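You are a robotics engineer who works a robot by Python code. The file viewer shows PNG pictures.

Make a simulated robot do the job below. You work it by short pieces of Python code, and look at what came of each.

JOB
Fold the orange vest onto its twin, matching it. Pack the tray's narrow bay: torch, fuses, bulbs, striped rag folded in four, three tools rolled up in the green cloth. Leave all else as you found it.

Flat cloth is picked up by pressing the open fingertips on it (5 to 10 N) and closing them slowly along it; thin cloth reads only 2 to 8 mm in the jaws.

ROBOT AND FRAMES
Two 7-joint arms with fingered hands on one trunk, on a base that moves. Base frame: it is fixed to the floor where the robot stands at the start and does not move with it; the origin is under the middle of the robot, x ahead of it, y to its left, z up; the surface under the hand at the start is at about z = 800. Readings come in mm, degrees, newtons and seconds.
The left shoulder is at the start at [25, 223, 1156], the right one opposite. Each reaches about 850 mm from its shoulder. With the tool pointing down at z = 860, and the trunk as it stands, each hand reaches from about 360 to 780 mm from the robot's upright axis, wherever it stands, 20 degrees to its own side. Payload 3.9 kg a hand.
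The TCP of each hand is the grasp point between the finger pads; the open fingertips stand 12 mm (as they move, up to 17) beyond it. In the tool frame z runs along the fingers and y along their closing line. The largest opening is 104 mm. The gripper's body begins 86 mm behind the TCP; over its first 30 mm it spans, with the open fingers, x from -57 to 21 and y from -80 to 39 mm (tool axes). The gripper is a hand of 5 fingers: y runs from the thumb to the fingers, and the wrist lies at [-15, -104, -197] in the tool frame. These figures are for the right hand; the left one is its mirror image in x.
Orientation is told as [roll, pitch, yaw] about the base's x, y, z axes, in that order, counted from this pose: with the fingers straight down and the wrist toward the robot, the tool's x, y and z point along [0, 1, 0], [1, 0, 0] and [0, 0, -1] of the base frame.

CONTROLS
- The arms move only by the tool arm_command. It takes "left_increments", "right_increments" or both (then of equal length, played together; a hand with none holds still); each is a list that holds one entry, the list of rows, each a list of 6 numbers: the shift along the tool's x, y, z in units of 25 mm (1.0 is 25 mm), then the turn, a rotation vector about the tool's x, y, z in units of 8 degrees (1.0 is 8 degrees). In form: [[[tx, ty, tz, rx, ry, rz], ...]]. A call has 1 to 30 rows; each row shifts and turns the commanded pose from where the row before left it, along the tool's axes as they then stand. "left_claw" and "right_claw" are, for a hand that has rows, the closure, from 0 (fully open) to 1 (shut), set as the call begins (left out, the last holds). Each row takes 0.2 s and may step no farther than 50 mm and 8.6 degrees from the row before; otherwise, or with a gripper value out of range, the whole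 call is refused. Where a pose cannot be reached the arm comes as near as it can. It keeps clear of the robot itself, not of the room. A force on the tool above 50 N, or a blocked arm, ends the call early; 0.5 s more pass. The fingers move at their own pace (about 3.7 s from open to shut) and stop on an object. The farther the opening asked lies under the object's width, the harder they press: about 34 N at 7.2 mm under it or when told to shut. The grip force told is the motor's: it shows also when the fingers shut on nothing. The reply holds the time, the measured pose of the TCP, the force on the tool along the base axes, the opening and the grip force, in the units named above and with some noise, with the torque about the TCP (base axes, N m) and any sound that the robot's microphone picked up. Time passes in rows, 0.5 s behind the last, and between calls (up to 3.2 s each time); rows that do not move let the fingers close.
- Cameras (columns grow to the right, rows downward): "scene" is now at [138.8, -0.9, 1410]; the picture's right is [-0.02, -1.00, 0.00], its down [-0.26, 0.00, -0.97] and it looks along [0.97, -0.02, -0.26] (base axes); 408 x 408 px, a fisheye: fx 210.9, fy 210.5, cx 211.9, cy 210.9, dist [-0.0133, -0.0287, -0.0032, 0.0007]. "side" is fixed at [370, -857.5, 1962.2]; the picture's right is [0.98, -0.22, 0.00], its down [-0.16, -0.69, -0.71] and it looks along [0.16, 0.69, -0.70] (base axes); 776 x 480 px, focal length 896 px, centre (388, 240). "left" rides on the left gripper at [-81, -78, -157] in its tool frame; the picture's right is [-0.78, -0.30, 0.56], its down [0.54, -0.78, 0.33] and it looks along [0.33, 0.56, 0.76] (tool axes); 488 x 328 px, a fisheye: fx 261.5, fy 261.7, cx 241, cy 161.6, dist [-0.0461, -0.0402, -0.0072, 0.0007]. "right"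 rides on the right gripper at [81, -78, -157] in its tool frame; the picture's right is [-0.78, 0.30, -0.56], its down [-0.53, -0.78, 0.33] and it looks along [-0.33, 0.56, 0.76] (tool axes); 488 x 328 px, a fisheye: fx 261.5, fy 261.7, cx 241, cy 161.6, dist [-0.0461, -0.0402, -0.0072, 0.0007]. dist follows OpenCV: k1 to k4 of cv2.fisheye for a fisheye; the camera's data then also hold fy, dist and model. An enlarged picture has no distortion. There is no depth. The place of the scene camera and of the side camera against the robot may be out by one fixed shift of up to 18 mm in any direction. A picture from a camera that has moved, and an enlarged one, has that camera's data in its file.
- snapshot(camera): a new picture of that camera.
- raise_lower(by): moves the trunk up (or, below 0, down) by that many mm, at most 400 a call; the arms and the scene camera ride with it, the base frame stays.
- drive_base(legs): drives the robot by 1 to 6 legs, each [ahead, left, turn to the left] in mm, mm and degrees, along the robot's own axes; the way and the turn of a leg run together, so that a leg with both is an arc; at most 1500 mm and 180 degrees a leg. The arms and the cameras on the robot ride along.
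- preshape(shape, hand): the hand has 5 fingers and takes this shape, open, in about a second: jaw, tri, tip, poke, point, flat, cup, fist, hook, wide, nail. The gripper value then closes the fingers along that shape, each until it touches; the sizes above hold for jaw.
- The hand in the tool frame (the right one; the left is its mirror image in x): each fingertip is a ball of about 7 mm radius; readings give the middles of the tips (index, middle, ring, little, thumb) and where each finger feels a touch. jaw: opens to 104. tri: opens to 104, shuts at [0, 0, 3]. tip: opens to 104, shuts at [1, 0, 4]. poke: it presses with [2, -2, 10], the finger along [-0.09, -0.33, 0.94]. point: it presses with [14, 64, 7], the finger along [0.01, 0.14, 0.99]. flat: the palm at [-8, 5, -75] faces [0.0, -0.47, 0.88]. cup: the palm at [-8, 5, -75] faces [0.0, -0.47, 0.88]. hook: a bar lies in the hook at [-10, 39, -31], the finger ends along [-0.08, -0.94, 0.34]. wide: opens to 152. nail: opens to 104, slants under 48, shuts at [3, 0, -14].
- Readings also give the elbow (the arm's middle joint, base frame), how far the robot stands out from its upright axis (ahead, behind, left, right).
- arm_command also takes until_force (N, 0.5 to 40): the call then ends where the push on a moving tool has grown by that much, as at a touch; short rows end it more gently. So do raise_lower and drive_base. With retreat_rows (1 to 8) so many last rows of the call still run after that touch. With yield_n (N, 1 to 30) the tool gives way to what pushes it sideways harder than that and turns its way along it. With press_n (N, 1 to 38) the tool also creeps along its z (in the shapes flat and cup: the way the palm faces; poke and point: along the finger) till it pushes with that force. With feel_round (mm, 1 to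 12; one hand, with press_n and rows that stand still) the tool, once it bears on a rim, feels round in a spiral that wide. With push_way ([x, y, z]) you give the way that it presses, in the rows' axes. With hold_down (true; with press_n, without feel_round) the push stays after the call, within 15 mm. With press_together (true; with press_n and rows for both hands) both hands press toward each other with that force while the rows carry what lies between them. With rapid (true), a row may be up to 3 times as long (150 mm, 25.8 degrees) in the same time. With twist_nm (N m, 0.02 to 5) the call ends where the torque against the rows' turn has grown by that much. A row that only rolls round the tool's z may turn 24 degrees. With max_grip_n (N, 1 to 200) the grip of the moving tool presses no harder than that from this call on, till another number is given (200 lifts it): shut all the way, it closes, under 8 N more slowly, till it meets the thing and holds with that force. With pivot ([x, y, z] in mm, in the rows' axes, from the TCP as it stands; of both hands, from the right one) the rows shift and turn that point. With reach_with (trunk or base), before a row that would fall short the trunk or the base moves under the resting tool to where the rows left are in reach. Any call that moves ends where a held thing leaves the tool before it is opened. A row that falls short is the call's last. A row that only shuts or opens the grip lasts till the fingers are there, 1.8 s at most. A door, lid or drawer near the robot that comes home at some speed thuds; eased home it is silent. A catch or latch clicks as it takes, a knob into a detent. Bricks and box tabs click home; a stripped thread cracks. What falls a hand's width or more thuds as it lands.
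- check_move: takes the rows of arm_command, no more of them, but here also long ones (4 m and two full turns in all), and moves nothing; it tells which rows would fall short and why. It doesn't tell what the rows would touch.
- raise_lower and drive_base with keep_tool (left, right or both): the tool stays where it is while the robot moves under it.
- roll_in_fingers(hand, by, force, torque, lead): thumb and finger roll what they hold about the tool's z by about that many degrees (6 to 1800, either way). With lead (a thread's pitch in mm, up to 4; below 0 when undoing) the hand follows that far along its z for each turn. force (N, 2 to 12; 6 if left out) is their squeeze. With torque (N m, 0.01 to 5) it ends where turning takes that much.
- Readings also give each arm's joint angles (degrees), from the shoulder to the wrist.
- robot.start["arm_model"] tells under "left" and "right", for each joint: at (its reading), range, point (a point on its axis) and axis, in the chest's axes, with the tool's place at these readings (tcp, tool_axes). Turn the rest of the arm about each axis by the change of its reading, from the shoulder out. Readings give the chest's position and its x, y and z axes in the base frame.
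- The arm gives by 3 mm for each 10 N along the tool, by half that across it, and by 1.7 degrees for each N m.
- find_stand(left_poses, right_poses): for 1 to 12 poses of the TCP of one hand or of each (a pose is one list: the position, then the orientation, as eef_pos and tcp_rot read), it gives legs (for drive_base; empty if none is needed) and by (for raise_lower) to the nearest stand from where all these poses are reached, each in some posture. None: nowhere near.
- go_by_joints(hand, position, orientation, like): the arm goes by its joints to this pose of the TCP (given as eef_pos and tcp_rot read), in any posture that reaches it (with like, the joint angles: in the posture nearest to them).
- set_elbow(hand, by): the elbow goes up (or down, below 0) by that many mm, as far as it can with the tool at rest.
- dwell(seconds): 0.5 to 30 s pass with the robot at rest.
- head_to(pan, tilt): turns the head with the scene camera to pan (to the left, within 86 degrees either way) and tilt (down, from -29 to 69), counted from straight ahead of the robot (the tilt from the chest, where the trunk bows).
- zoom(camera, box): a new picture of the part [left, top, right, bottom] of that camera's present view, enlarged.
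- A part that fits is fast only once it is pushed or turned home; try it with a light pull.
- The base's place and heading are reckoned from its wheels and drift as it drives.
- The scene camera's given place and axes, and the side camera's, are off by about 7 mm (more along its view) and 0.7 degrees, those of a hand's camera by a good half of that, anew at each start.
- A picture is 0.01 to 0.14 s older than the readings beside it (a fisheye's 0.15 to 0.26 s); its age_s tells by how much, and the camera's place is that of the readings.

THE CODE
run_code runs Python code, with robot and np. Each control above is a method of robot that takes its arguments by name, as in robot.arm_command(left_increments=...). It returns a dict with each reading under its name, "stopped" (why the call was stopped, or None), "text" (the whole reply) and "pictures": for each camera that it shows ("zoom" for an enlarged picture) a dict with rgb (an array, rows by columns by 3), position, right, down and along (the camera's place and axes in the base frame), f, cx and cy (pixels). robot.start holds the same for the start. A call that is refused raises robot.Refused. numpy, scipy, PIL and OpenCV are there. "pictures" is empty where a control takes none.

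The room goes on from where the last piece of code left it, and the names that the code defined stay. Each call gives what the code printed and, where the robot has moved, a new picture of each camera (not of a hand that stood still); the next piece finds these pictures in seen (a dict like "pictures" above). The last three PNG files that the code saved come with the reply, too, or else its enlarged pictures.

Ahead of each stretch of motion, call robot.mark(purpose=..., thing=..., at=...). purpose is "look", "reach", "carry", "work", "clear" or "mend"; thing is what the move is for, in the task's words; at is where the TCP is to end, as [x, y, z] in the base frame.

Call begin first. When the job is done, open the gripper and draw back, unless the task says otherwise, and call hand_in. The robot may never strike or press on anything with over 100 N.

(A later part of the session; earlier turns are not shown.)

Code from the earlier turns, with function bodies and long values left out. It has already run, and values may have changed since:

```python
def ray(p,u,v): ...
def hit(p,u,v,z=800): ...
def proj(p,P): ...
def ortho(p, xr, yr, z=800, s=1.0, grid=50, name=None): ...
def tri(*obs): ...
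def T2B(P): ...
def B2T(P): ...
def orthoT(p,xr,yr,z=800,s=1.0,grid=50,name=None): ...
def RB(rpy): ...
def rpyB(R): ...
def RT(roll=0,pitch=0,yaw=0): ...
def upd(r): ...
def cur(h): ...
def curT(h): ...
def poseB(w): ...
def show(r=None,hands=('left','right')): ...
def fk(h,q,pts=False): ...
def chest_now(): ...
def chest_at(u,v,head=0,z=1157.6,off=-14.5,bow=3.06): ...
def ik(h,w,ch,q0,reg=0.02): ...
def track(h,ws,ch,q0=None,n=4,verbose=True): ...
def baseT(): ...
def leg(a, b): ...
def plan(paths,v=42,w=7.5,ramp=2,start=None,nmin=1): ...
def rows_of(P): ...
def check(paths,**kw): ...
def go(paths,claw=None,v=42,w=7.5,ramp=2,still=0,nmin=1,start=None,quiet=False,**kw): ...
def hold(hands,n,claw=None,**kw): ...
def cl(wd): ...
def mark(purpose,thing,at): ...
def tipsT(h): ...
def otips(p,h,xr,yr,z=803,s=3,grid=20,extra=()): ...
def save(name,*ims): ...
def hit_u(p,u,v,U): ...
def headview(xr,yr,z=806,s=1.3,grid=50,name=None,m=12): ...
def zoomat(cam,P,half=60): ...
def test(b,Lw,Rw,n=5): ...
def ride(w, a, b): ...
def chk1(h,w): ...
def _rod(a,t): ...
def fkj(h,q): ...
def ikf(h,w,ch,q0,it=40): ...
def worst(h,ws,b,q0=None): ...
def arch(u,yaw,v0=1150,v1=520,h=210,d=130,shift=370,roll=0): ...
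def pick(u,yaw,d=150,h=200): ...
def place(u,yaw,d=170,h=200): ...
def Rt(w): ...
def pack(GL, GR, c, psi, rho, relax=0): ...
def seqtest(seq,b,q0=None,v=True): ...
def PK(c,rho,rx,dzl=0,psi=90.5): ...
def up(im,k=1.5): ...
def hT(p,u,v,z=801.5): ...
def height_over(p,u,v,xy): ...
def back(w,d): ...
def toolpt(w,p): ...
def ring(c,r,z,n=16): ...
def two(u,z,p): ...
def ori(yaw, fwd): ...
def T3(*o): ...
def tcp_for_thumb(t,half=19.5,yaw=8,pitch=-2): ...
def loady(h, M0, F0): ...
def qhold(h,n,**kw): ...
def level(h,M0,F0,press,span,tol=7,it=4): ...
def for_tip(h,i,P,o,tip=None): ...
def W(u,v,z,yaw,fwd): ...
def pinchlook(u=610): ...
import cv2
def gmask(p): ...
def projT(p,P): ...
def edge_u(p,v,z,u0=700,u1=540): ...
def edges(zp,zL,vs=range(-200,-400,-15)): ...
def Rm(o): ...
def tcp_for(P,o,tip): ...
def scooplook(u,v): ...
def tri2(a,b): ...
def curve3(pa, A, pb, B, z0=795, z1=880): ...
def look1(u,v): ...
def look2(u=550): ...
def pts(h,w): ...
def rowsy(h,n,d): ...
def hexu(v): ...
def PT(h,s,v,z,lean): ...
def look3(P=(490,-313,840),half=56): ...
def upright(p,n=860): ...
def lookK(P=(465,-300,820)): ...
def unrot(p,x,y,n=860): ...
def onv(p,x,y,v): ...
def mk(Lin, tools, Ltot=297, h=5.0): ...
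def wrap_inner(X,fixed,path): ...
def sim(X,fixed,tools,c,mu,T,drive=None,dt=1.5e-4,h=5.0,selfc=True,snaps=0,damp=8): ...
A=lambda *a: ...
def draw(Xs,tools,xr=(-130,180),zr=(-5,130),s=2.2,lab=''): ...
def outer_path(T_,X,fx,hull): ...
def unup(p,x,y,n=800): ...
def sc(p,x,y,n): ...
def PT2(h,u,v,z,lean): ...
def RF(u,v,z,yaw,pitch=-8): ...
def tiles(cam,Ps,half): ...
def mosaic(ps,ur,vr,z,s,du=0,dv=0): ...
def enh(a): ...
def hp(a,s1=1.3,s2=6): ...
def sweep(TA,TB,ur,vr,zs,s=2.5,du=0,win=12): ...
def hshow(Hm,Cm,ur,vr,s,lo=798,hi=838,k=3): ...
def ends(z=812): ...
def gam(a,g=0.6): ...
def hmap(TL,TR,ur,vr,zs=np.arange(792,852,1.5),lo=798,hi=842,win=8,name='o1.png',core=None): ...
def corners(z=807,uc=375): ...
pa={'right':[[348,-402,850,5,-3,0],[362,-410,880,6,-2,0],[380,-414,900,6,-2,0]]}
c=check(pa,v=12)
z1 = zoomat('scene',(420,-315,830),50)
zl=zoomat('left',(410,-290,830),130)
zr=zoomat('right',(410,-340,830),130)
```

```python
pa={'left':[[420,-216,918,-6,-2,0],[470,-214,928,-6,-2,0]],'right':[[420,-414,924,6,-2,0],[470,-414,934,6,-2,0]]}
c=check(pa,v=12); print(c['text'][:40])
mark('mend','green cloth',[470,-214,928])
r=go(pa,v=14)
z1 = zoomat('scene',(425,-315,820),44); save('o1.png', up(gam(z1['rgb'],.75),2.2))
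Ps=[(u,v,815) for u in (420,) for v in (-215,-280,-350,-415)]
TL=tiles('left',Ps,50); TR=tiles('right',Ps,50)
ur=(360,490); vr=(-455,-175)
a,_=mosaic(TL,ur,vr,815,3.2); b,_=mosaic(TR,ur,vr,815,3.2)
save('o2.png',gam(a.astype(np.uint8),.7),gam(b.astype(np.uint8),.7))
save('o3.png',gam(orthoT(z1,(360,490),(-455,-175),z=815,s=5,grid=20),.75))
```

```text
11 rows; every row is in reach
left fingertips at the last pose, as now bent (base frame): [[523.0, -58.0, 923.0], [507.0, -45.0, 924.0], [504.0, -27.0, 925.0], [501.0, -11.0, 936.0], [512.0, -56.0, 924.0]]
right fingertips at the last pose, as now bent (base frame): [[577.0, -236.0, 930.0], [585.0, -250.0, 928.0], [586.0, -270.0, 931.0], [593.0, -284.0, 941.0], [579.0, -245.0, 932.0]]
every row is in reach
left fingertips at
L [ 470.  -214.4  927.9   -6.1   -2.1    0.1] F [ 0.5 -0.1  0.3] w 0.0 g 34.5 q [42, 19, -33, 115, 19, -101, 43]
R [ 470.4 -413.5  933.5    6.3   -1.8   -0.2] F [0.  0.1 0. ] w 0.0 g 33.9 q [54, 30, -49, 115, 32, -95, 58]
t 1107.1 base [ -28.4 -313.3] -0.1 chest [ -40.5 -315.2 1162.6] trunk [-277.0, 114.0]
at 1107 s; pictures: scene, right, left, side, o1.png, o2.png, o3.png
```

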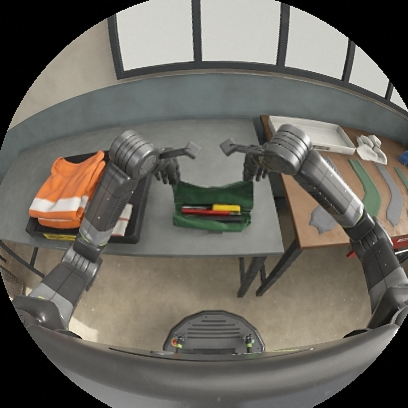

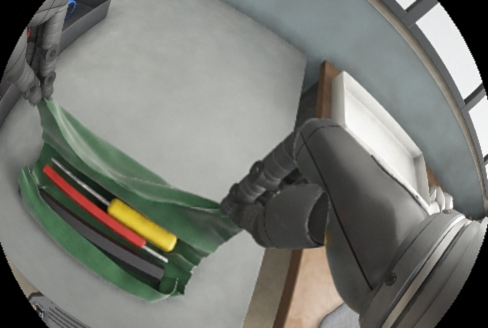

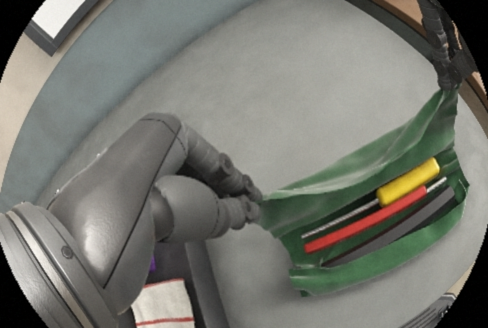

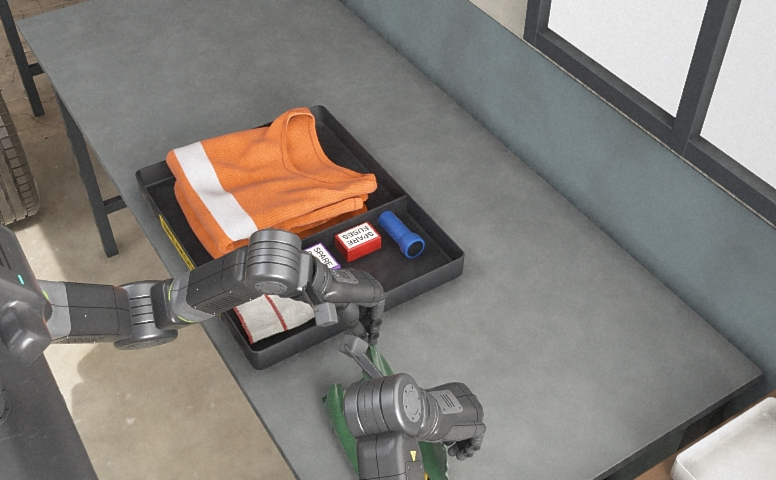

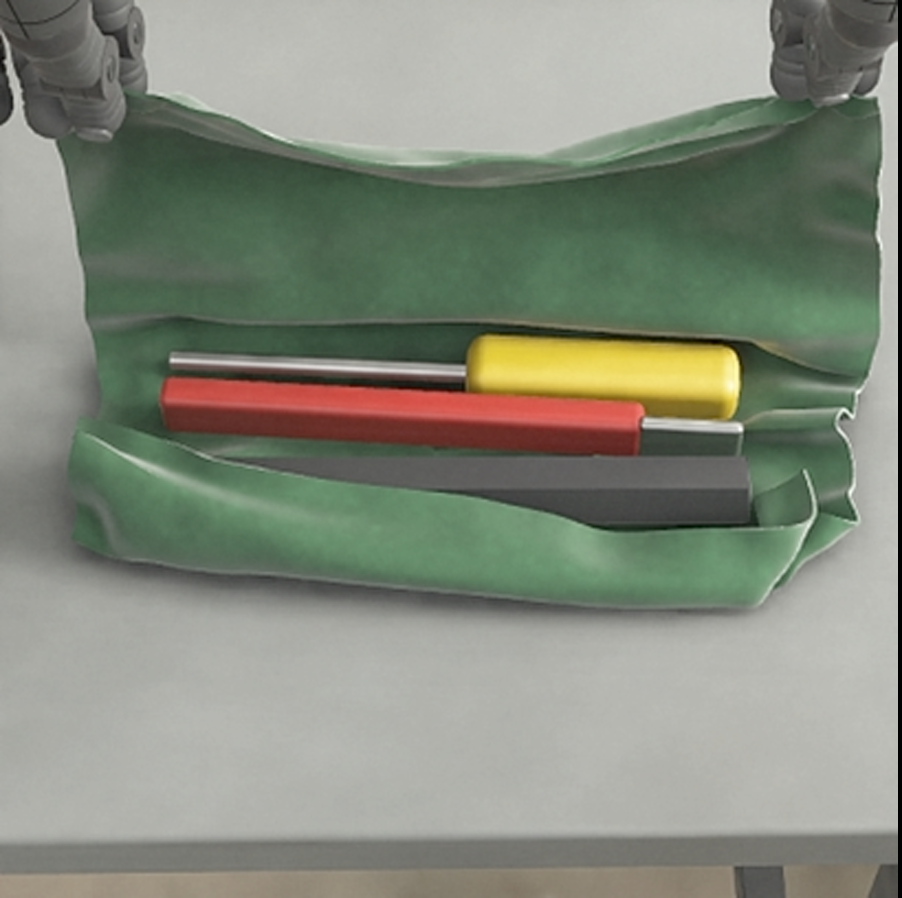

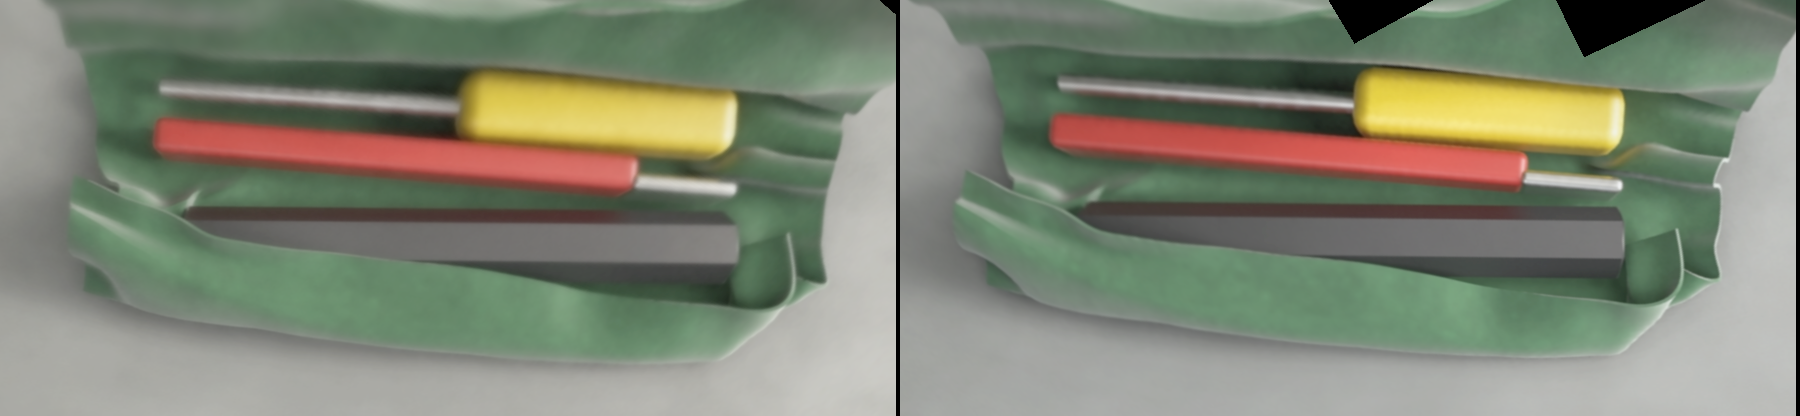

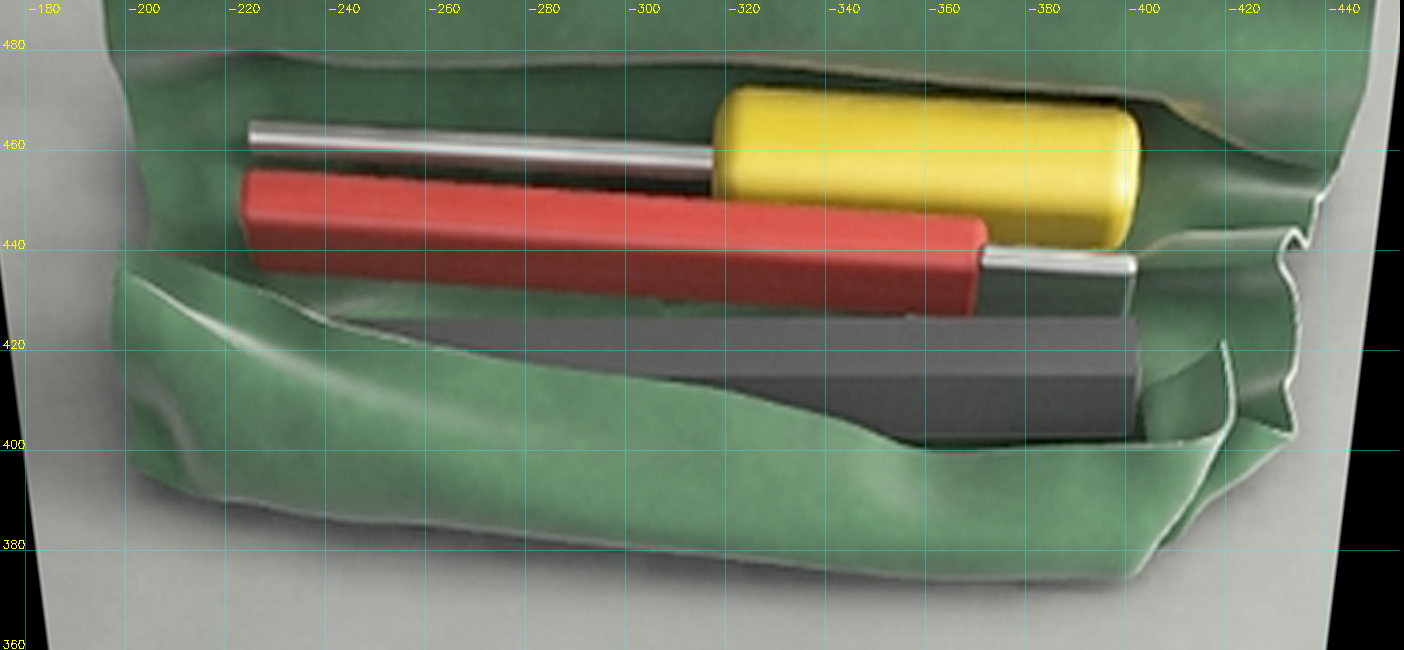

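```python
za=zoomat('right',(400,-405,818),36); zb=zoomat('left',(400,-405,818),30); zc=zoomat('scene',(400,-405,818),15)
save('o1.png',up(gam(za['rgb'],.7),800/488),up(gam(zb['rgb'],.7),800/488))
save('o2.png',up(gam(zc['rgb'],.7),800/408))
zd=zoomat('left',(410,-215,818),36); ze=zoomat('right',(410,-215,818),30); zf=zoomat('scene',(410,-215,818),15)
save('o3.png',up(gam(zd['rgb'],.7),600/488),up(gam(ze['rgb'],.7),600/488),up(gam(zf['rgb'],.7),600/408))
```

```text
at 1107 s; pictures: o1.png, o2.png, o3.png
```

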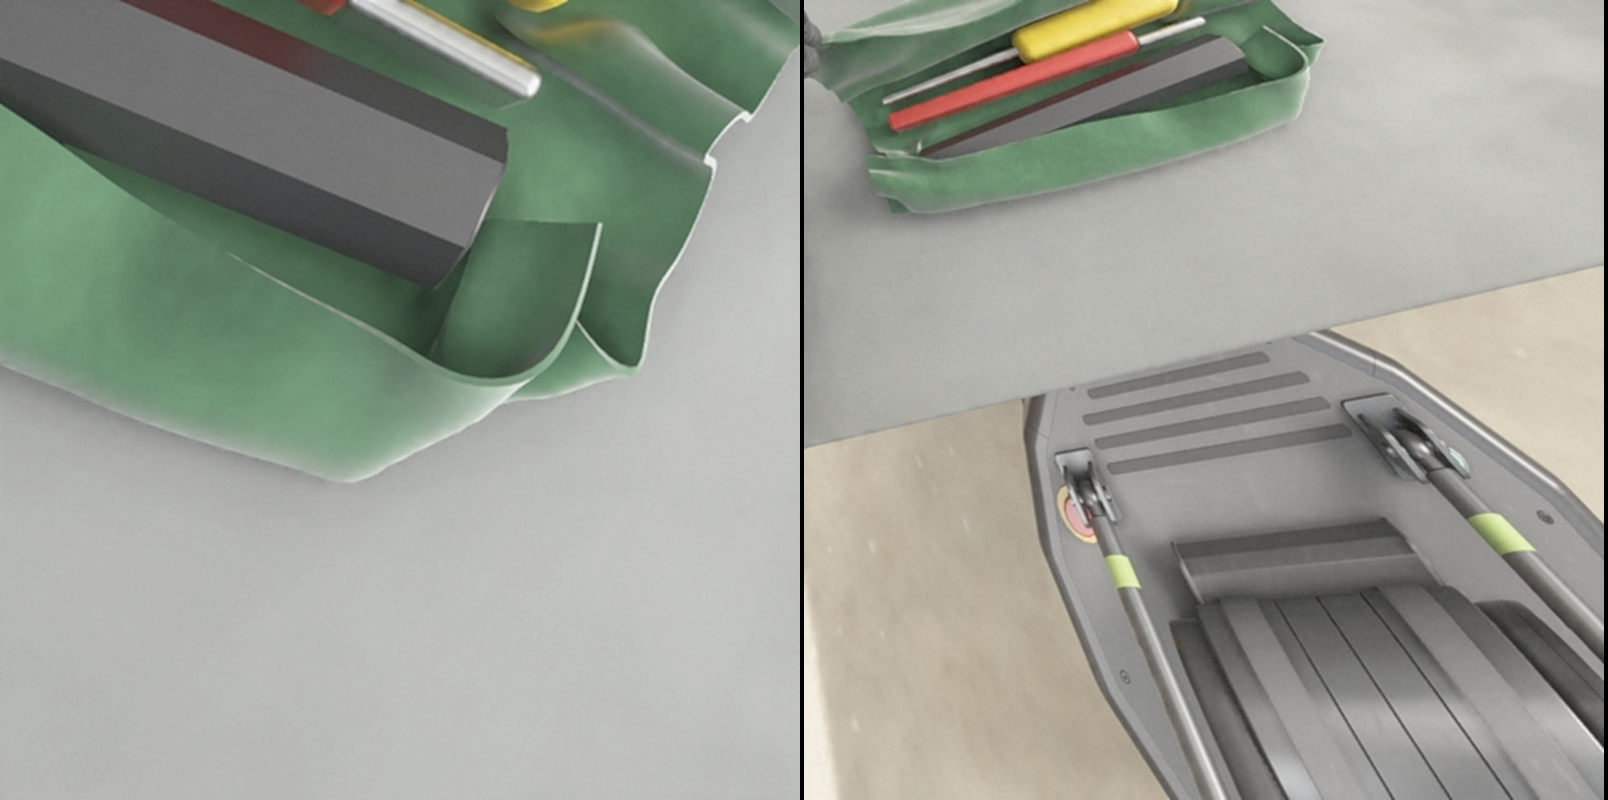

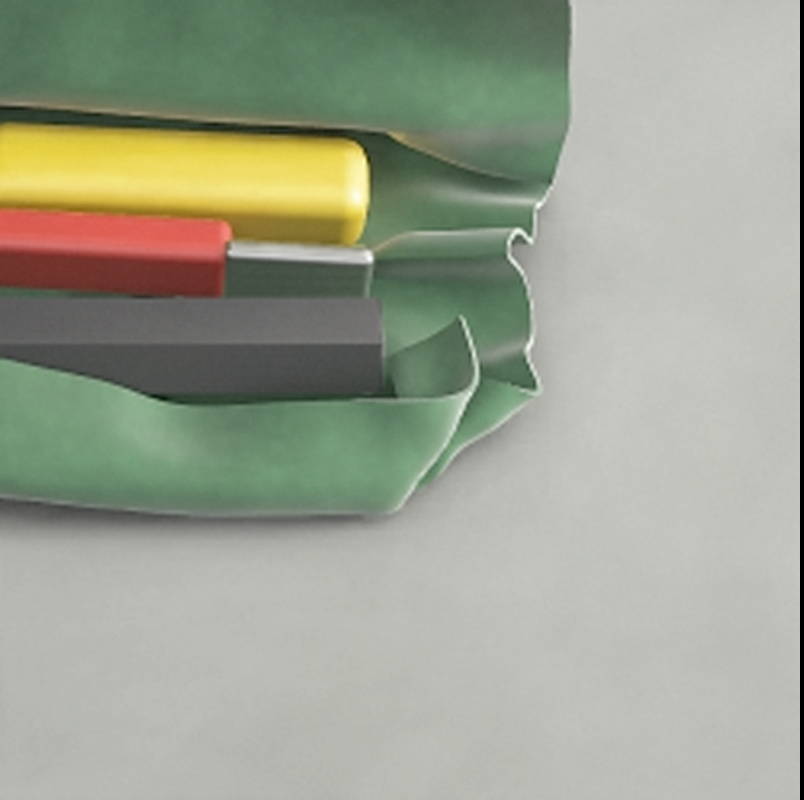

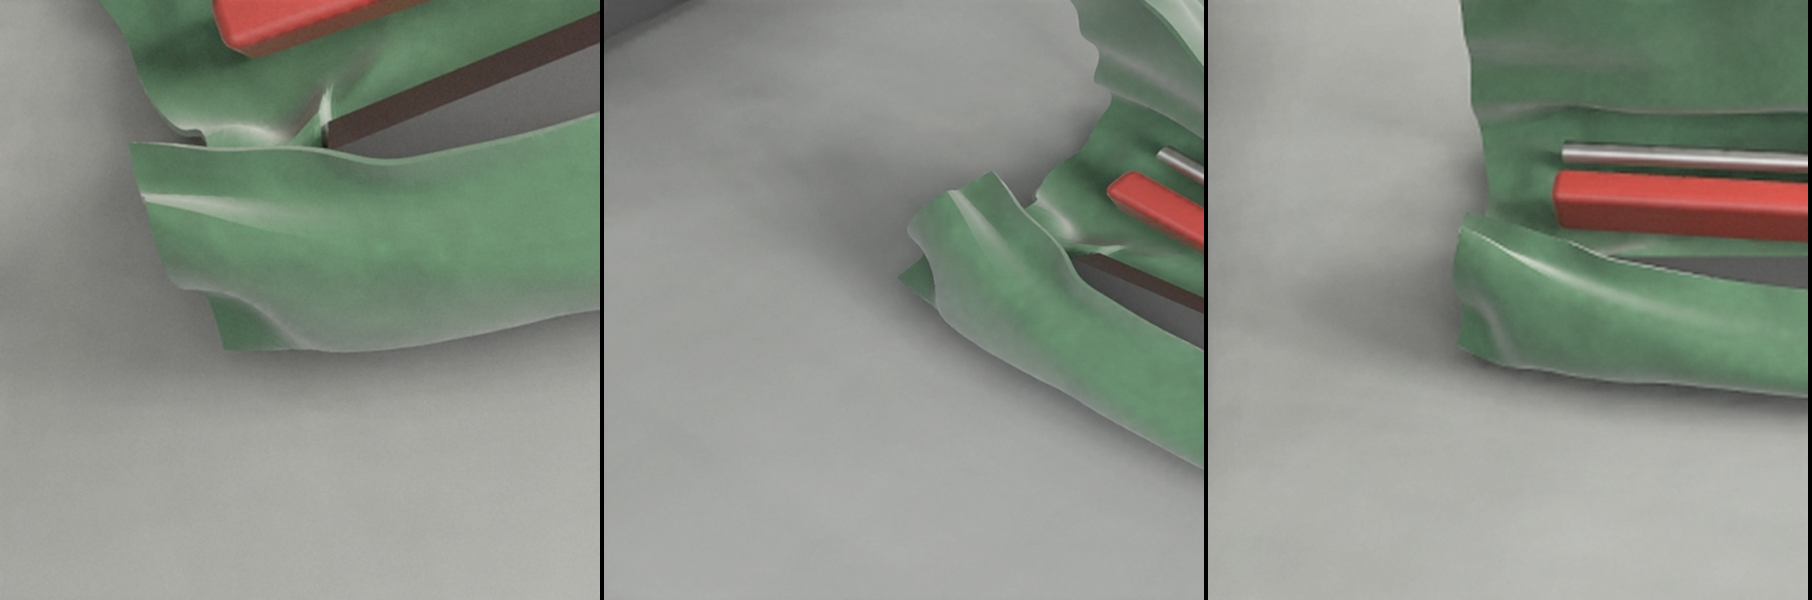

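```python
zb2=zoomat('left',(400,-400,822),22)
print(T3(sc(za,600,224,800),sc(zb,461,28,800)), T3(sc(za,600,224,800),sc(zc,462,317,800)))
print('hex top far corner',T3(sc(za,506,163,800),sc(zb,432,44,800)))
print('blade',T3(sc(za,538,85,800),sc(zb,400,20,800)),T3(sc(za,538,85,800),sc(zc,372,255,800)))
print('bottom corner',T3(sc(za,638,372,800),sc(zb,519,40,800)),T3(sc(za,638,372,800),sc(zc,539,392,800)))
print('loop front',T3(sc(za,352,482,800),sc(zc,395,512,800)))
print('left flap corner',T3(sc(zd,133,143,600),sc(ze,993-604,172,600)))
for z in (826,832,838):
    print(z,[np.round(hT(*sc(za,x,y,800),z)[:2]).tolist() for x,y in [(600,224),(580,315),(545,365),(490,383),(430,360),(230,255),(65,147)]])
```

```text
(array([ 415.9, -414.6,  827.2]), array([1.2, 1.2])) (array([ 418. , -417.3,  820.8]), array([1., 1.]))
hex top far corner (array([ 415.3, -396.6,  836.7]), array([3.3, 3.3]))
blade (array([ 429. , -397.6,  830.7]), array([1., 1.])) (array([ 431. , -399.4,  824.6]), array([0.7, 0.7]))
bottom corner (array([ 402.2, -429.6,  821.1]), array([0.3, 0.3])) (array([ 402.9, -432.3,  815.5]), array([1., 1.]))
loop front (array([ 379.4, -401.9,  807.3]), array([0.8, 0.8]))
left flap corner (array([ 434. , -202.1,  826.2]), array([0.7, 0.7]))
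826 [[417.0, -415.0], [406.0, -417.0], [399.0, -415.0], [395.0, -409.0], [395.0, -400.0], [398.0, -371.0], [403.0, -346.0]]
832 [[417.0, -414.0], [406.0, -416.0], [399.0, -414.0], [395.0, -408.0], [395.0, -399.0], [398.0, -370.0], [402.0, -346.0]]
838 [[416.0, -412.0], [405.0, -414.0], [399.0, -412.0], [395.0, -407.0], [395.0, -398.0], [398.0, -370.0], [402.0, -346.0]]
at 1107 s; pictures: 2778_zoom.png
```

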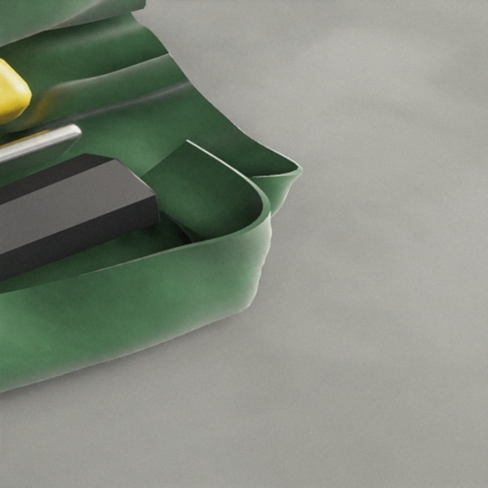

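```python
pa={'left':[[520,-214,917,-6,-2,0],[555,-214,895,-6,-2,0],[574,-214,872,-6,-2,0]],'right':[[530,-413,912,6,-2,0],[572,-411,868,5,-2,0],[592,-408,818,4,-2,0]]}
c=check(pa,v=18); print(c['text'][:40])
mark('mend','green cloth',[592,-408,818])
r=go(pa,v=18)
r=hold(['right'],2,claw={'right':cl(17)})
def idx_pose(P,o,w=16): return tcp_for(P,o,[6,w/2+7,4])
o=[-8,0,25]
wp=idx_pose((407,-409,850),o); print(np.round(wp,1))
pa={'right':[[590,-410,850,2,-2,0],[520,-420,875,-2,-1,10],wp]}
c=check(pa,v=30); print(c['text'][:40])
mark('reach','green cloth',wp[:3])
r=go(pa,v=26)
za=zoomat('right',(405,-408,822),45); zc=zoomat('scene',(450,-330,818),50)
save('o1.png',up(gam(za['rgb'],.7),800/488),gam(otips(za,'right',(360,470),(-455,-365),z=824,s=7,grid=10),.7))
save('o2.png',up(gam(zc['rgb'],.7),2.2))
print(np.round(tipsT('right')).tolist())
```

```text
12 rows; every row is in reach
left fingertips at the last pose, as now bent (base frame): [[622.0, -25.0, 867.0], [606.0, -12.0, 868.0], [603.0, 6.0, 869.0], [600.0, 22.0, 880.0], [610.0, -23.0, 869.0]]
right fingertips at the last pose, as now bent (base frame): [[690.0, -192.0, 815.0], [699.0, -206.0, 813.0], [700.0, -225.0, 816.0], [707.0, -240.0, 827.0], [693.0, -200.0, 817.0]]
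every row is in reach
left fingertips at
L [ 573.5 -213.8  871.1   -6.    -1.9   -0.1] F [ 0.1 -0.3  0. ] w 0.0 g 34.4 q [46, 14, -34, 88, 18, -82, 35]
R [ 592.1 -408.6  818.     3.8   -2.1    0.2] F [0.1 0.4 1. ] w 0.0 g 34.4 q [54, 20, -54, 78, 25, -69, 47]
t 1109.9 base [ -28.3 -313.3] -0.1 chest [ -39.6 -315.1 1162.2] trunk [-277.0, 114.0]
R [ 592.1 -408.6  817.7    3.8   -2.1    0.2] F [0.1 0.3 0.3] w 18.6 g 0.1 q [54, 20, -54, 78, 25, -69, 47]
t 1111.2 base [ -28.3 -313.3] -0.1 chest [ -39.6 -315.1 1162.2] trunk [-277.0, 114.0]
[ 395.7 -420.2  854.8   -8.     0.    25. ]
10 rows; every row is in reach
right fingertips at the last pose, as now bent (base frame): [[516.0, -258.0, 851.0], [528.0, -270.0, 853.0], [539.0, -282.0, 858.0], [549.0, -289.0, 873.0], [497.0, -284.0, 852.0]]
every row is in reach
right fingertips a
R [ 396.1 -419.9  854.8   -7.9    0.1   25.1] F [0. 0. 0.] w 18.9 g 0.0 q [46, 38, -59, 125, 28, -86, 41]
t 1114.4 base [ -28.3 -313.3] -0.1 chest [ -40.5 -315.5 1162.9] trunk [-277.0, 114.0]
[[409.0, -408.0, 850.0], [415.0, -424.0, 853.0], [422.0, -438.0, 858.0], [430.0, -448.0, 872.0], [382.0, -427.0, 852.0]]
at 1114 s; pictures: scene, right, left, side, o1.png, o2.png
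```

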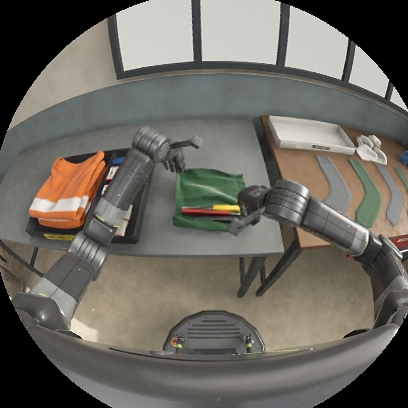

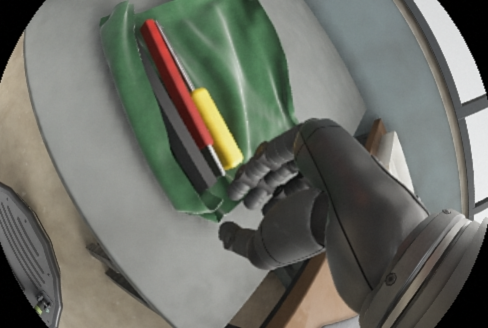

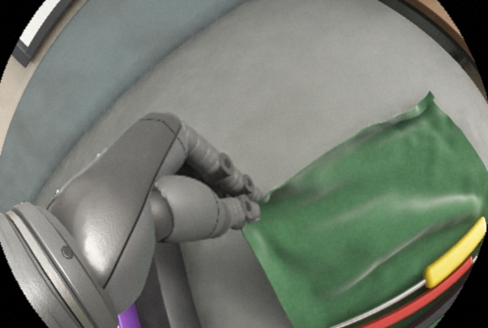

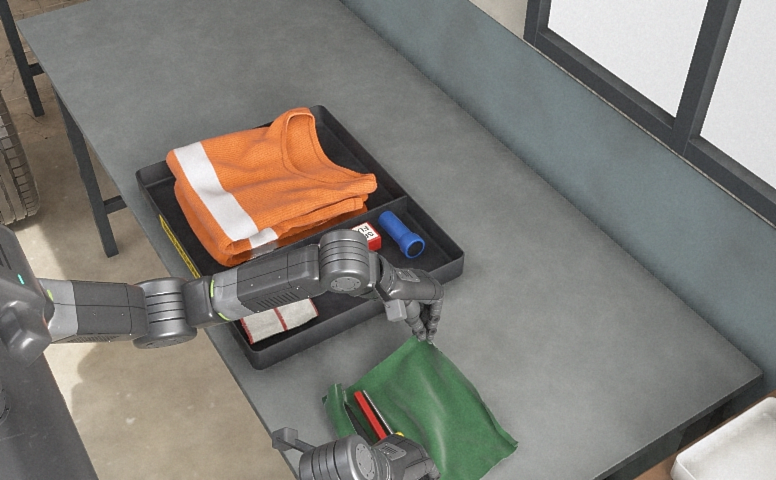

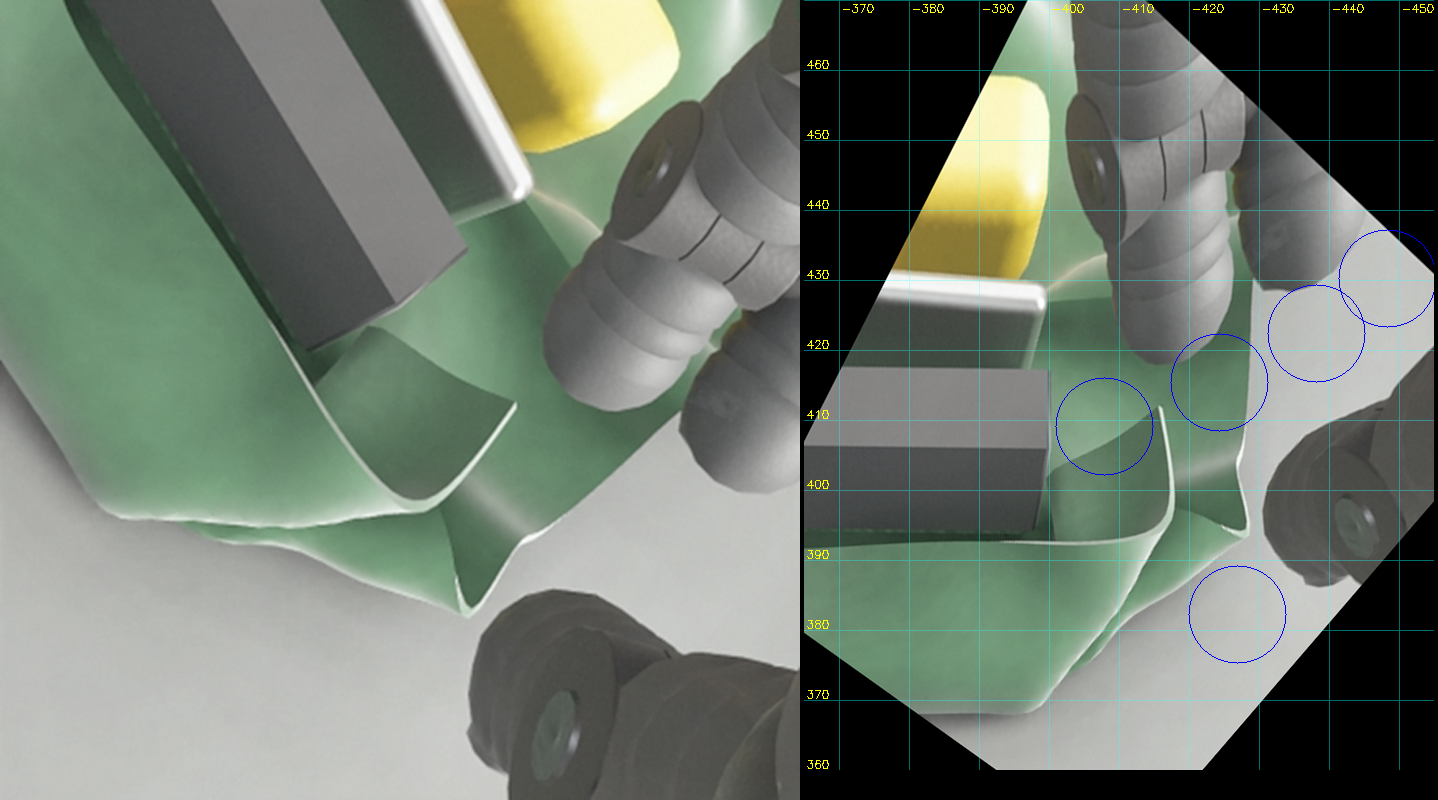

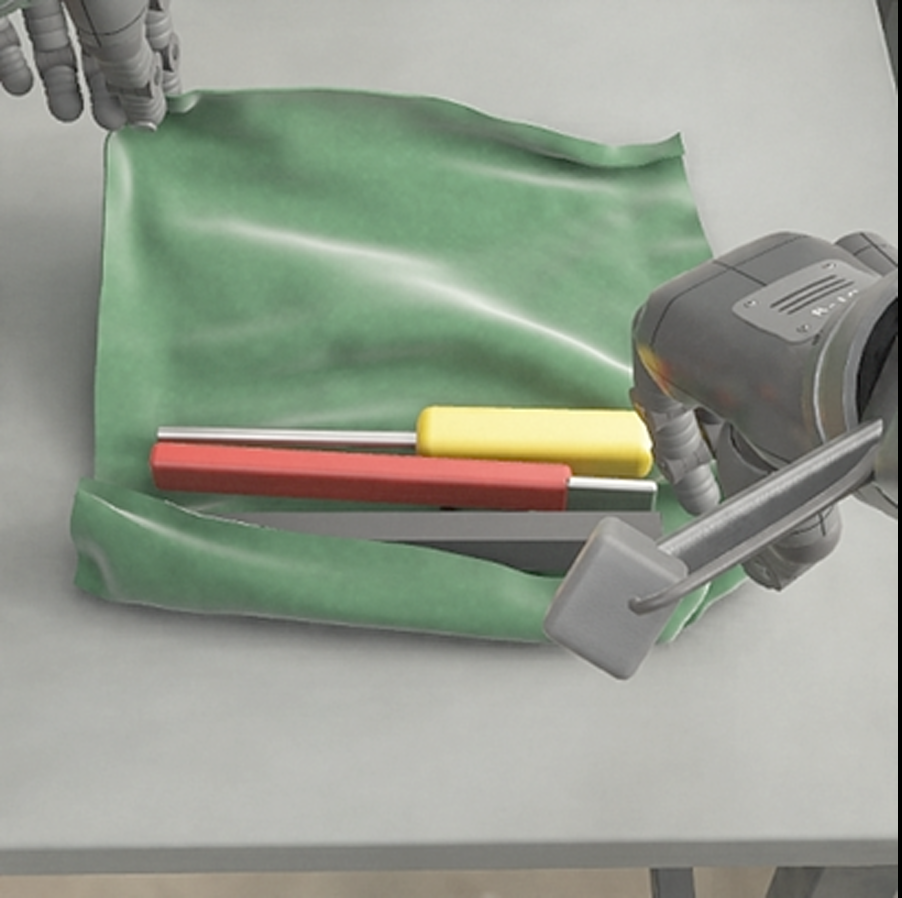

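```python
ims=[]
for z in (816,824):
    a,_=mosaic(TR,(365,445),(-440,-380),z,7); b,_=mosaic([za],(365,445),(-440,-380),z,7)
    a=gam(a.astype(np.uint8),.7); b=gam(b.astype(np.uint8),.7)
    for im in (a,b):
        for u in range(370,445,10): cv2.line(im,(0,(445-u)*7),(420,(445-u)*7),(0,255,255),1); cv2.putText(im,str(u),(2,(445-u)*7-2),0,.4,(255,255,0),1)
        for v in range(-430,-380,10): cv2.line(im,((-380-v)*7,0),((-380-v)*7,560),(0,255,255),1); cv2.putText(im,str(v),((-380-v)*7,12),0,.4,(255,255,0),1)
    ims+=[a,b]
save('o1.png',*ims)
```

```text
at 1114 s; pictures: o1.png
```

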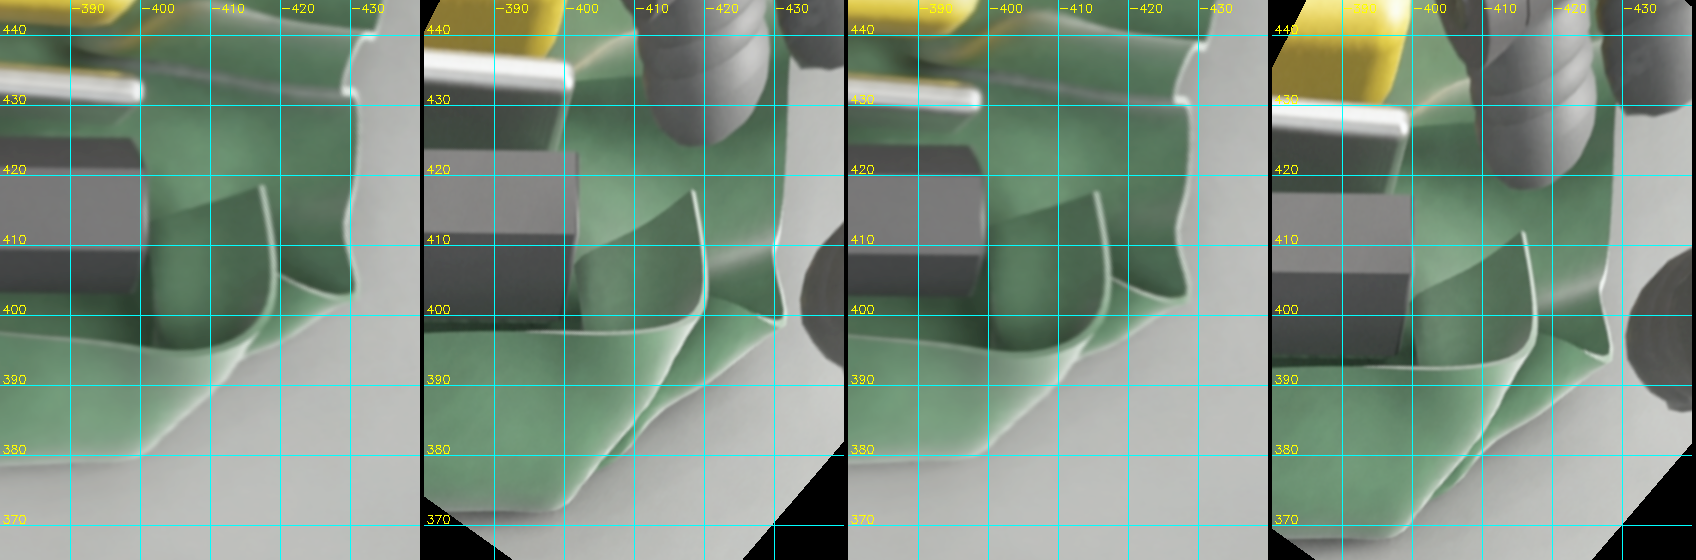

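```python
o=[-8,0,25]
wp=idx_pose((405,-410,817.5),o,w=19); print(np.round(wp,1))
wm=list(wp); wm[2]+=14
mark('reach','green cloth',wp[:3])
r=go({'right':[wm,wp]},v=9,until_force=4)
za=zoomat('right',(405,-412,820),45); zc=zoomat('side',(400,-405,818),30)
save('o1.png',up(gam(za['rgb'],.7),800/488),gam(zc['rgb'],.7))
print(np.round(tipsT('right')).tolist())
```

```text
[ 392.3 -421.9  822.3   -8.     0.    25. ]
R [ 392.9 -421.6  822.8   -7.9    0.1   25.1] F [-0.1 -0.2  0.2] w 18.9 g 0.1 q [43, 39, -62, 123, 24, -81, 42]
t 1116.3 base [ -28.3 -313.3] -0.1 chest [ -40.6 -315.5 1162.8] trunk [-277.0, 114.0]
[[406.0, -410.0, 818.0], [412.0, -426.0, 821.0], [419.0, -440.0, 826.0], [427.0, -450.0, 840.0], [379.0, -429.0, 820.0]]
at 1116 s; pictures: scene, right, side, o1.png
```

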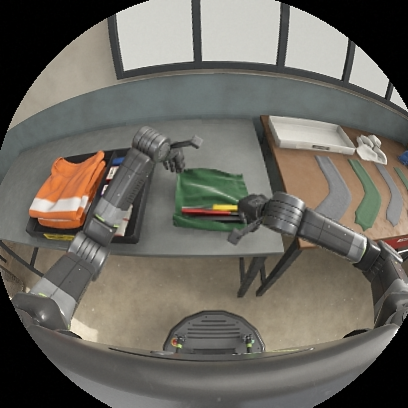

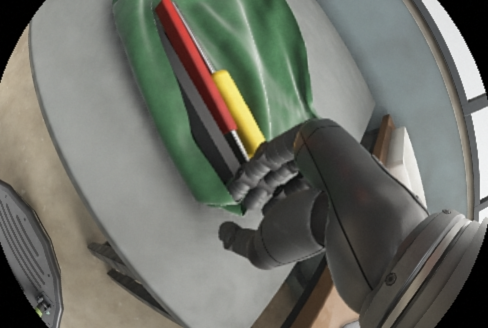

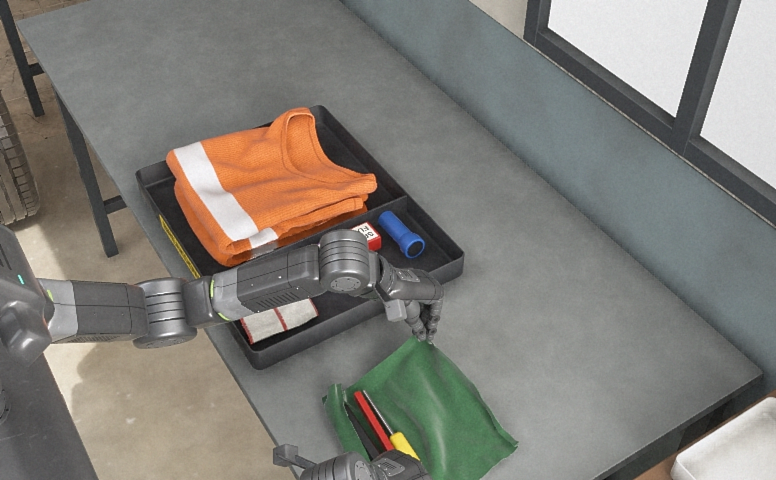

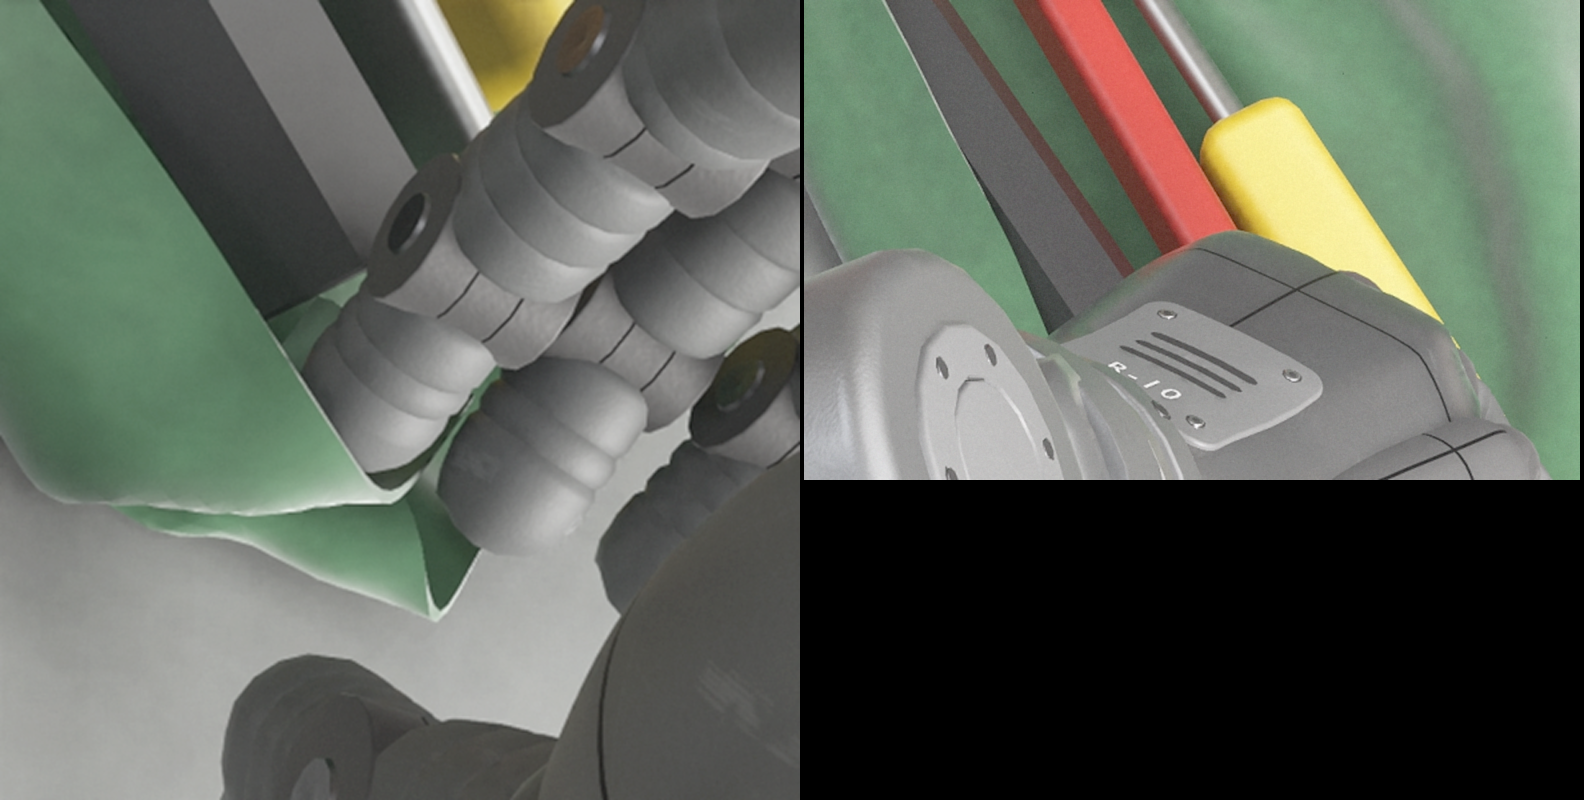

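```python
mark('work','green cloth',[394,-421,822])
r=go({'right':[[394.5,-421,822.3,-8,0,25]]},claw={'right':1.0},v=3,still=4)
za=zoomat('right',(400,-415,820),45)
save('o1.png',up(gam(za['rgb'],.7),800/488))
print(np.round(tipsT('right')).tolist())
```

```text
R [ 394.2 -420.6  822.5   -8.    -0.3   25. ] F [-0.1 -0.3  0.2] w 0.0 g 34.0 q [43, 38, -62, 123, 23, -81, 42]
t 1118.1 base [ -28.3 -313.3] -0.1 chest [ -40.6 -315.5 1162.8] trunk [-277.0, 114.0]
[[393.0, -415.0, 818.0], [399.0, -430.0, 818.0], [406.0, -445.0, 827.0], [413.0, -457.0, 840.0], [394.0, -424.0, 819.0]]
at 1118 s; pictures: scene, right, side, o1.png
```

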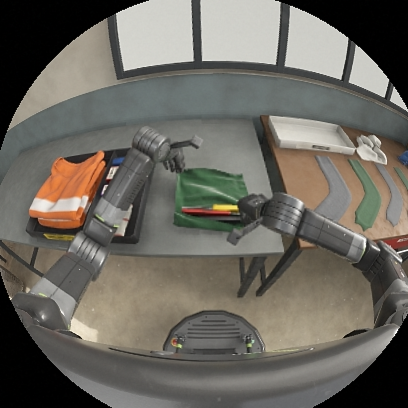

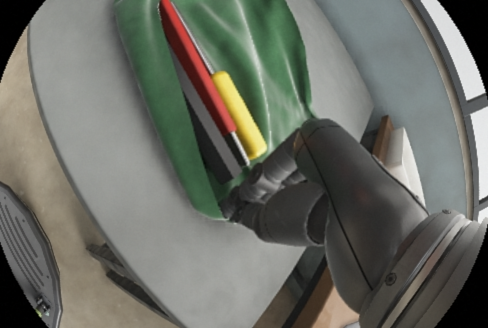

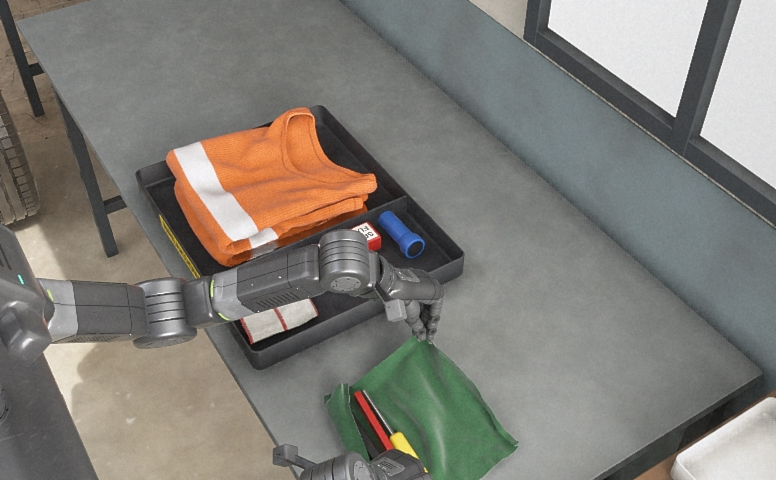

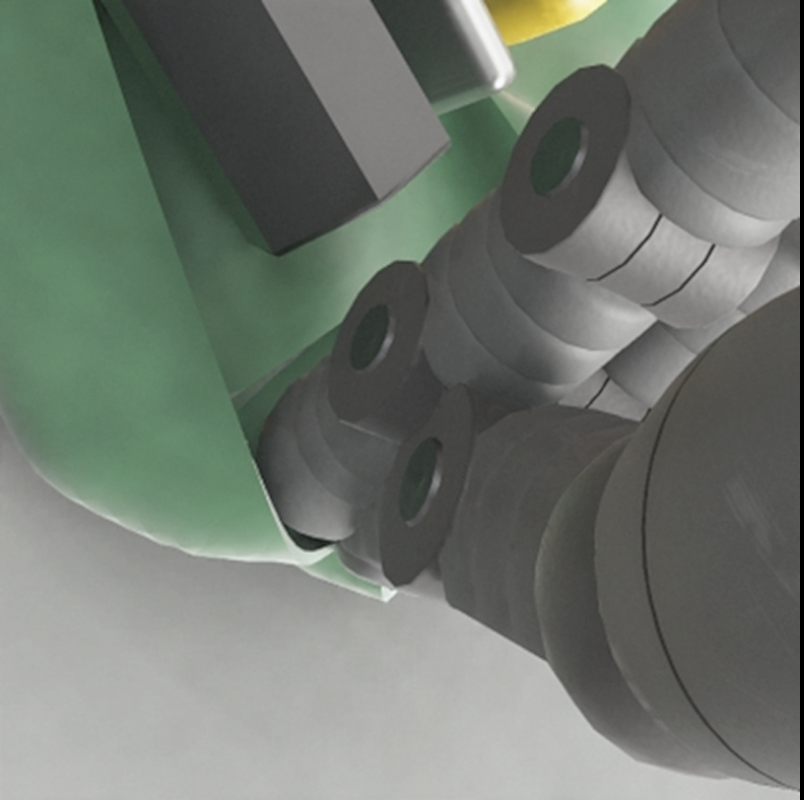

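```python
pa={'right':[[400,-421,838,-5,0,18],[420,-421,846,-2,0,5],[440,-422,841,0,0,-8]]}
c=check(pa,v=10); print(c['text'][:40])
mark('work','green cloth',[440,-422,841])
r=go(pa,v=9)
za=zoomat('right',(430,-360,820),110); zc=zoomat('scene',(440,-320,818),46)
save('o1.png',up(gam(za['rgb'],.7),800/488),gam(otips(za,'right',(360,490),(-455,-300),z=824,s=6,grid=10),.7))
save('o2.png',up(gam(zc['rgb'],.7),2.2))
```

```text
8 rows; every row is in reach
right fingertips at the last pose, as now bent (base frame): [[550.0, -255.0, 838.0], [555.0, -273.0, 836.0], [556.0, -288.0, 841.0], [561.0, -303.0, 853.0], [553.0, -264.0, 839.0]]
every row is in reach
right fingertips a
R [ 439.9 -421.8  840.7   -0.2    0.1   -8.2] F [ 0.2 -0.1  0.2] w 0.0 g 3.0 q [44, 28, -56, 114, 17, -97, 66]
t 1120.8 base [ -28.4 -313.3] -0.1 chest [ -40.4 -315.3 1162.7] trunk [-277.0, 114.0]
at 1121 s; pictures: scene, right, side, o1.png, o2.png
```

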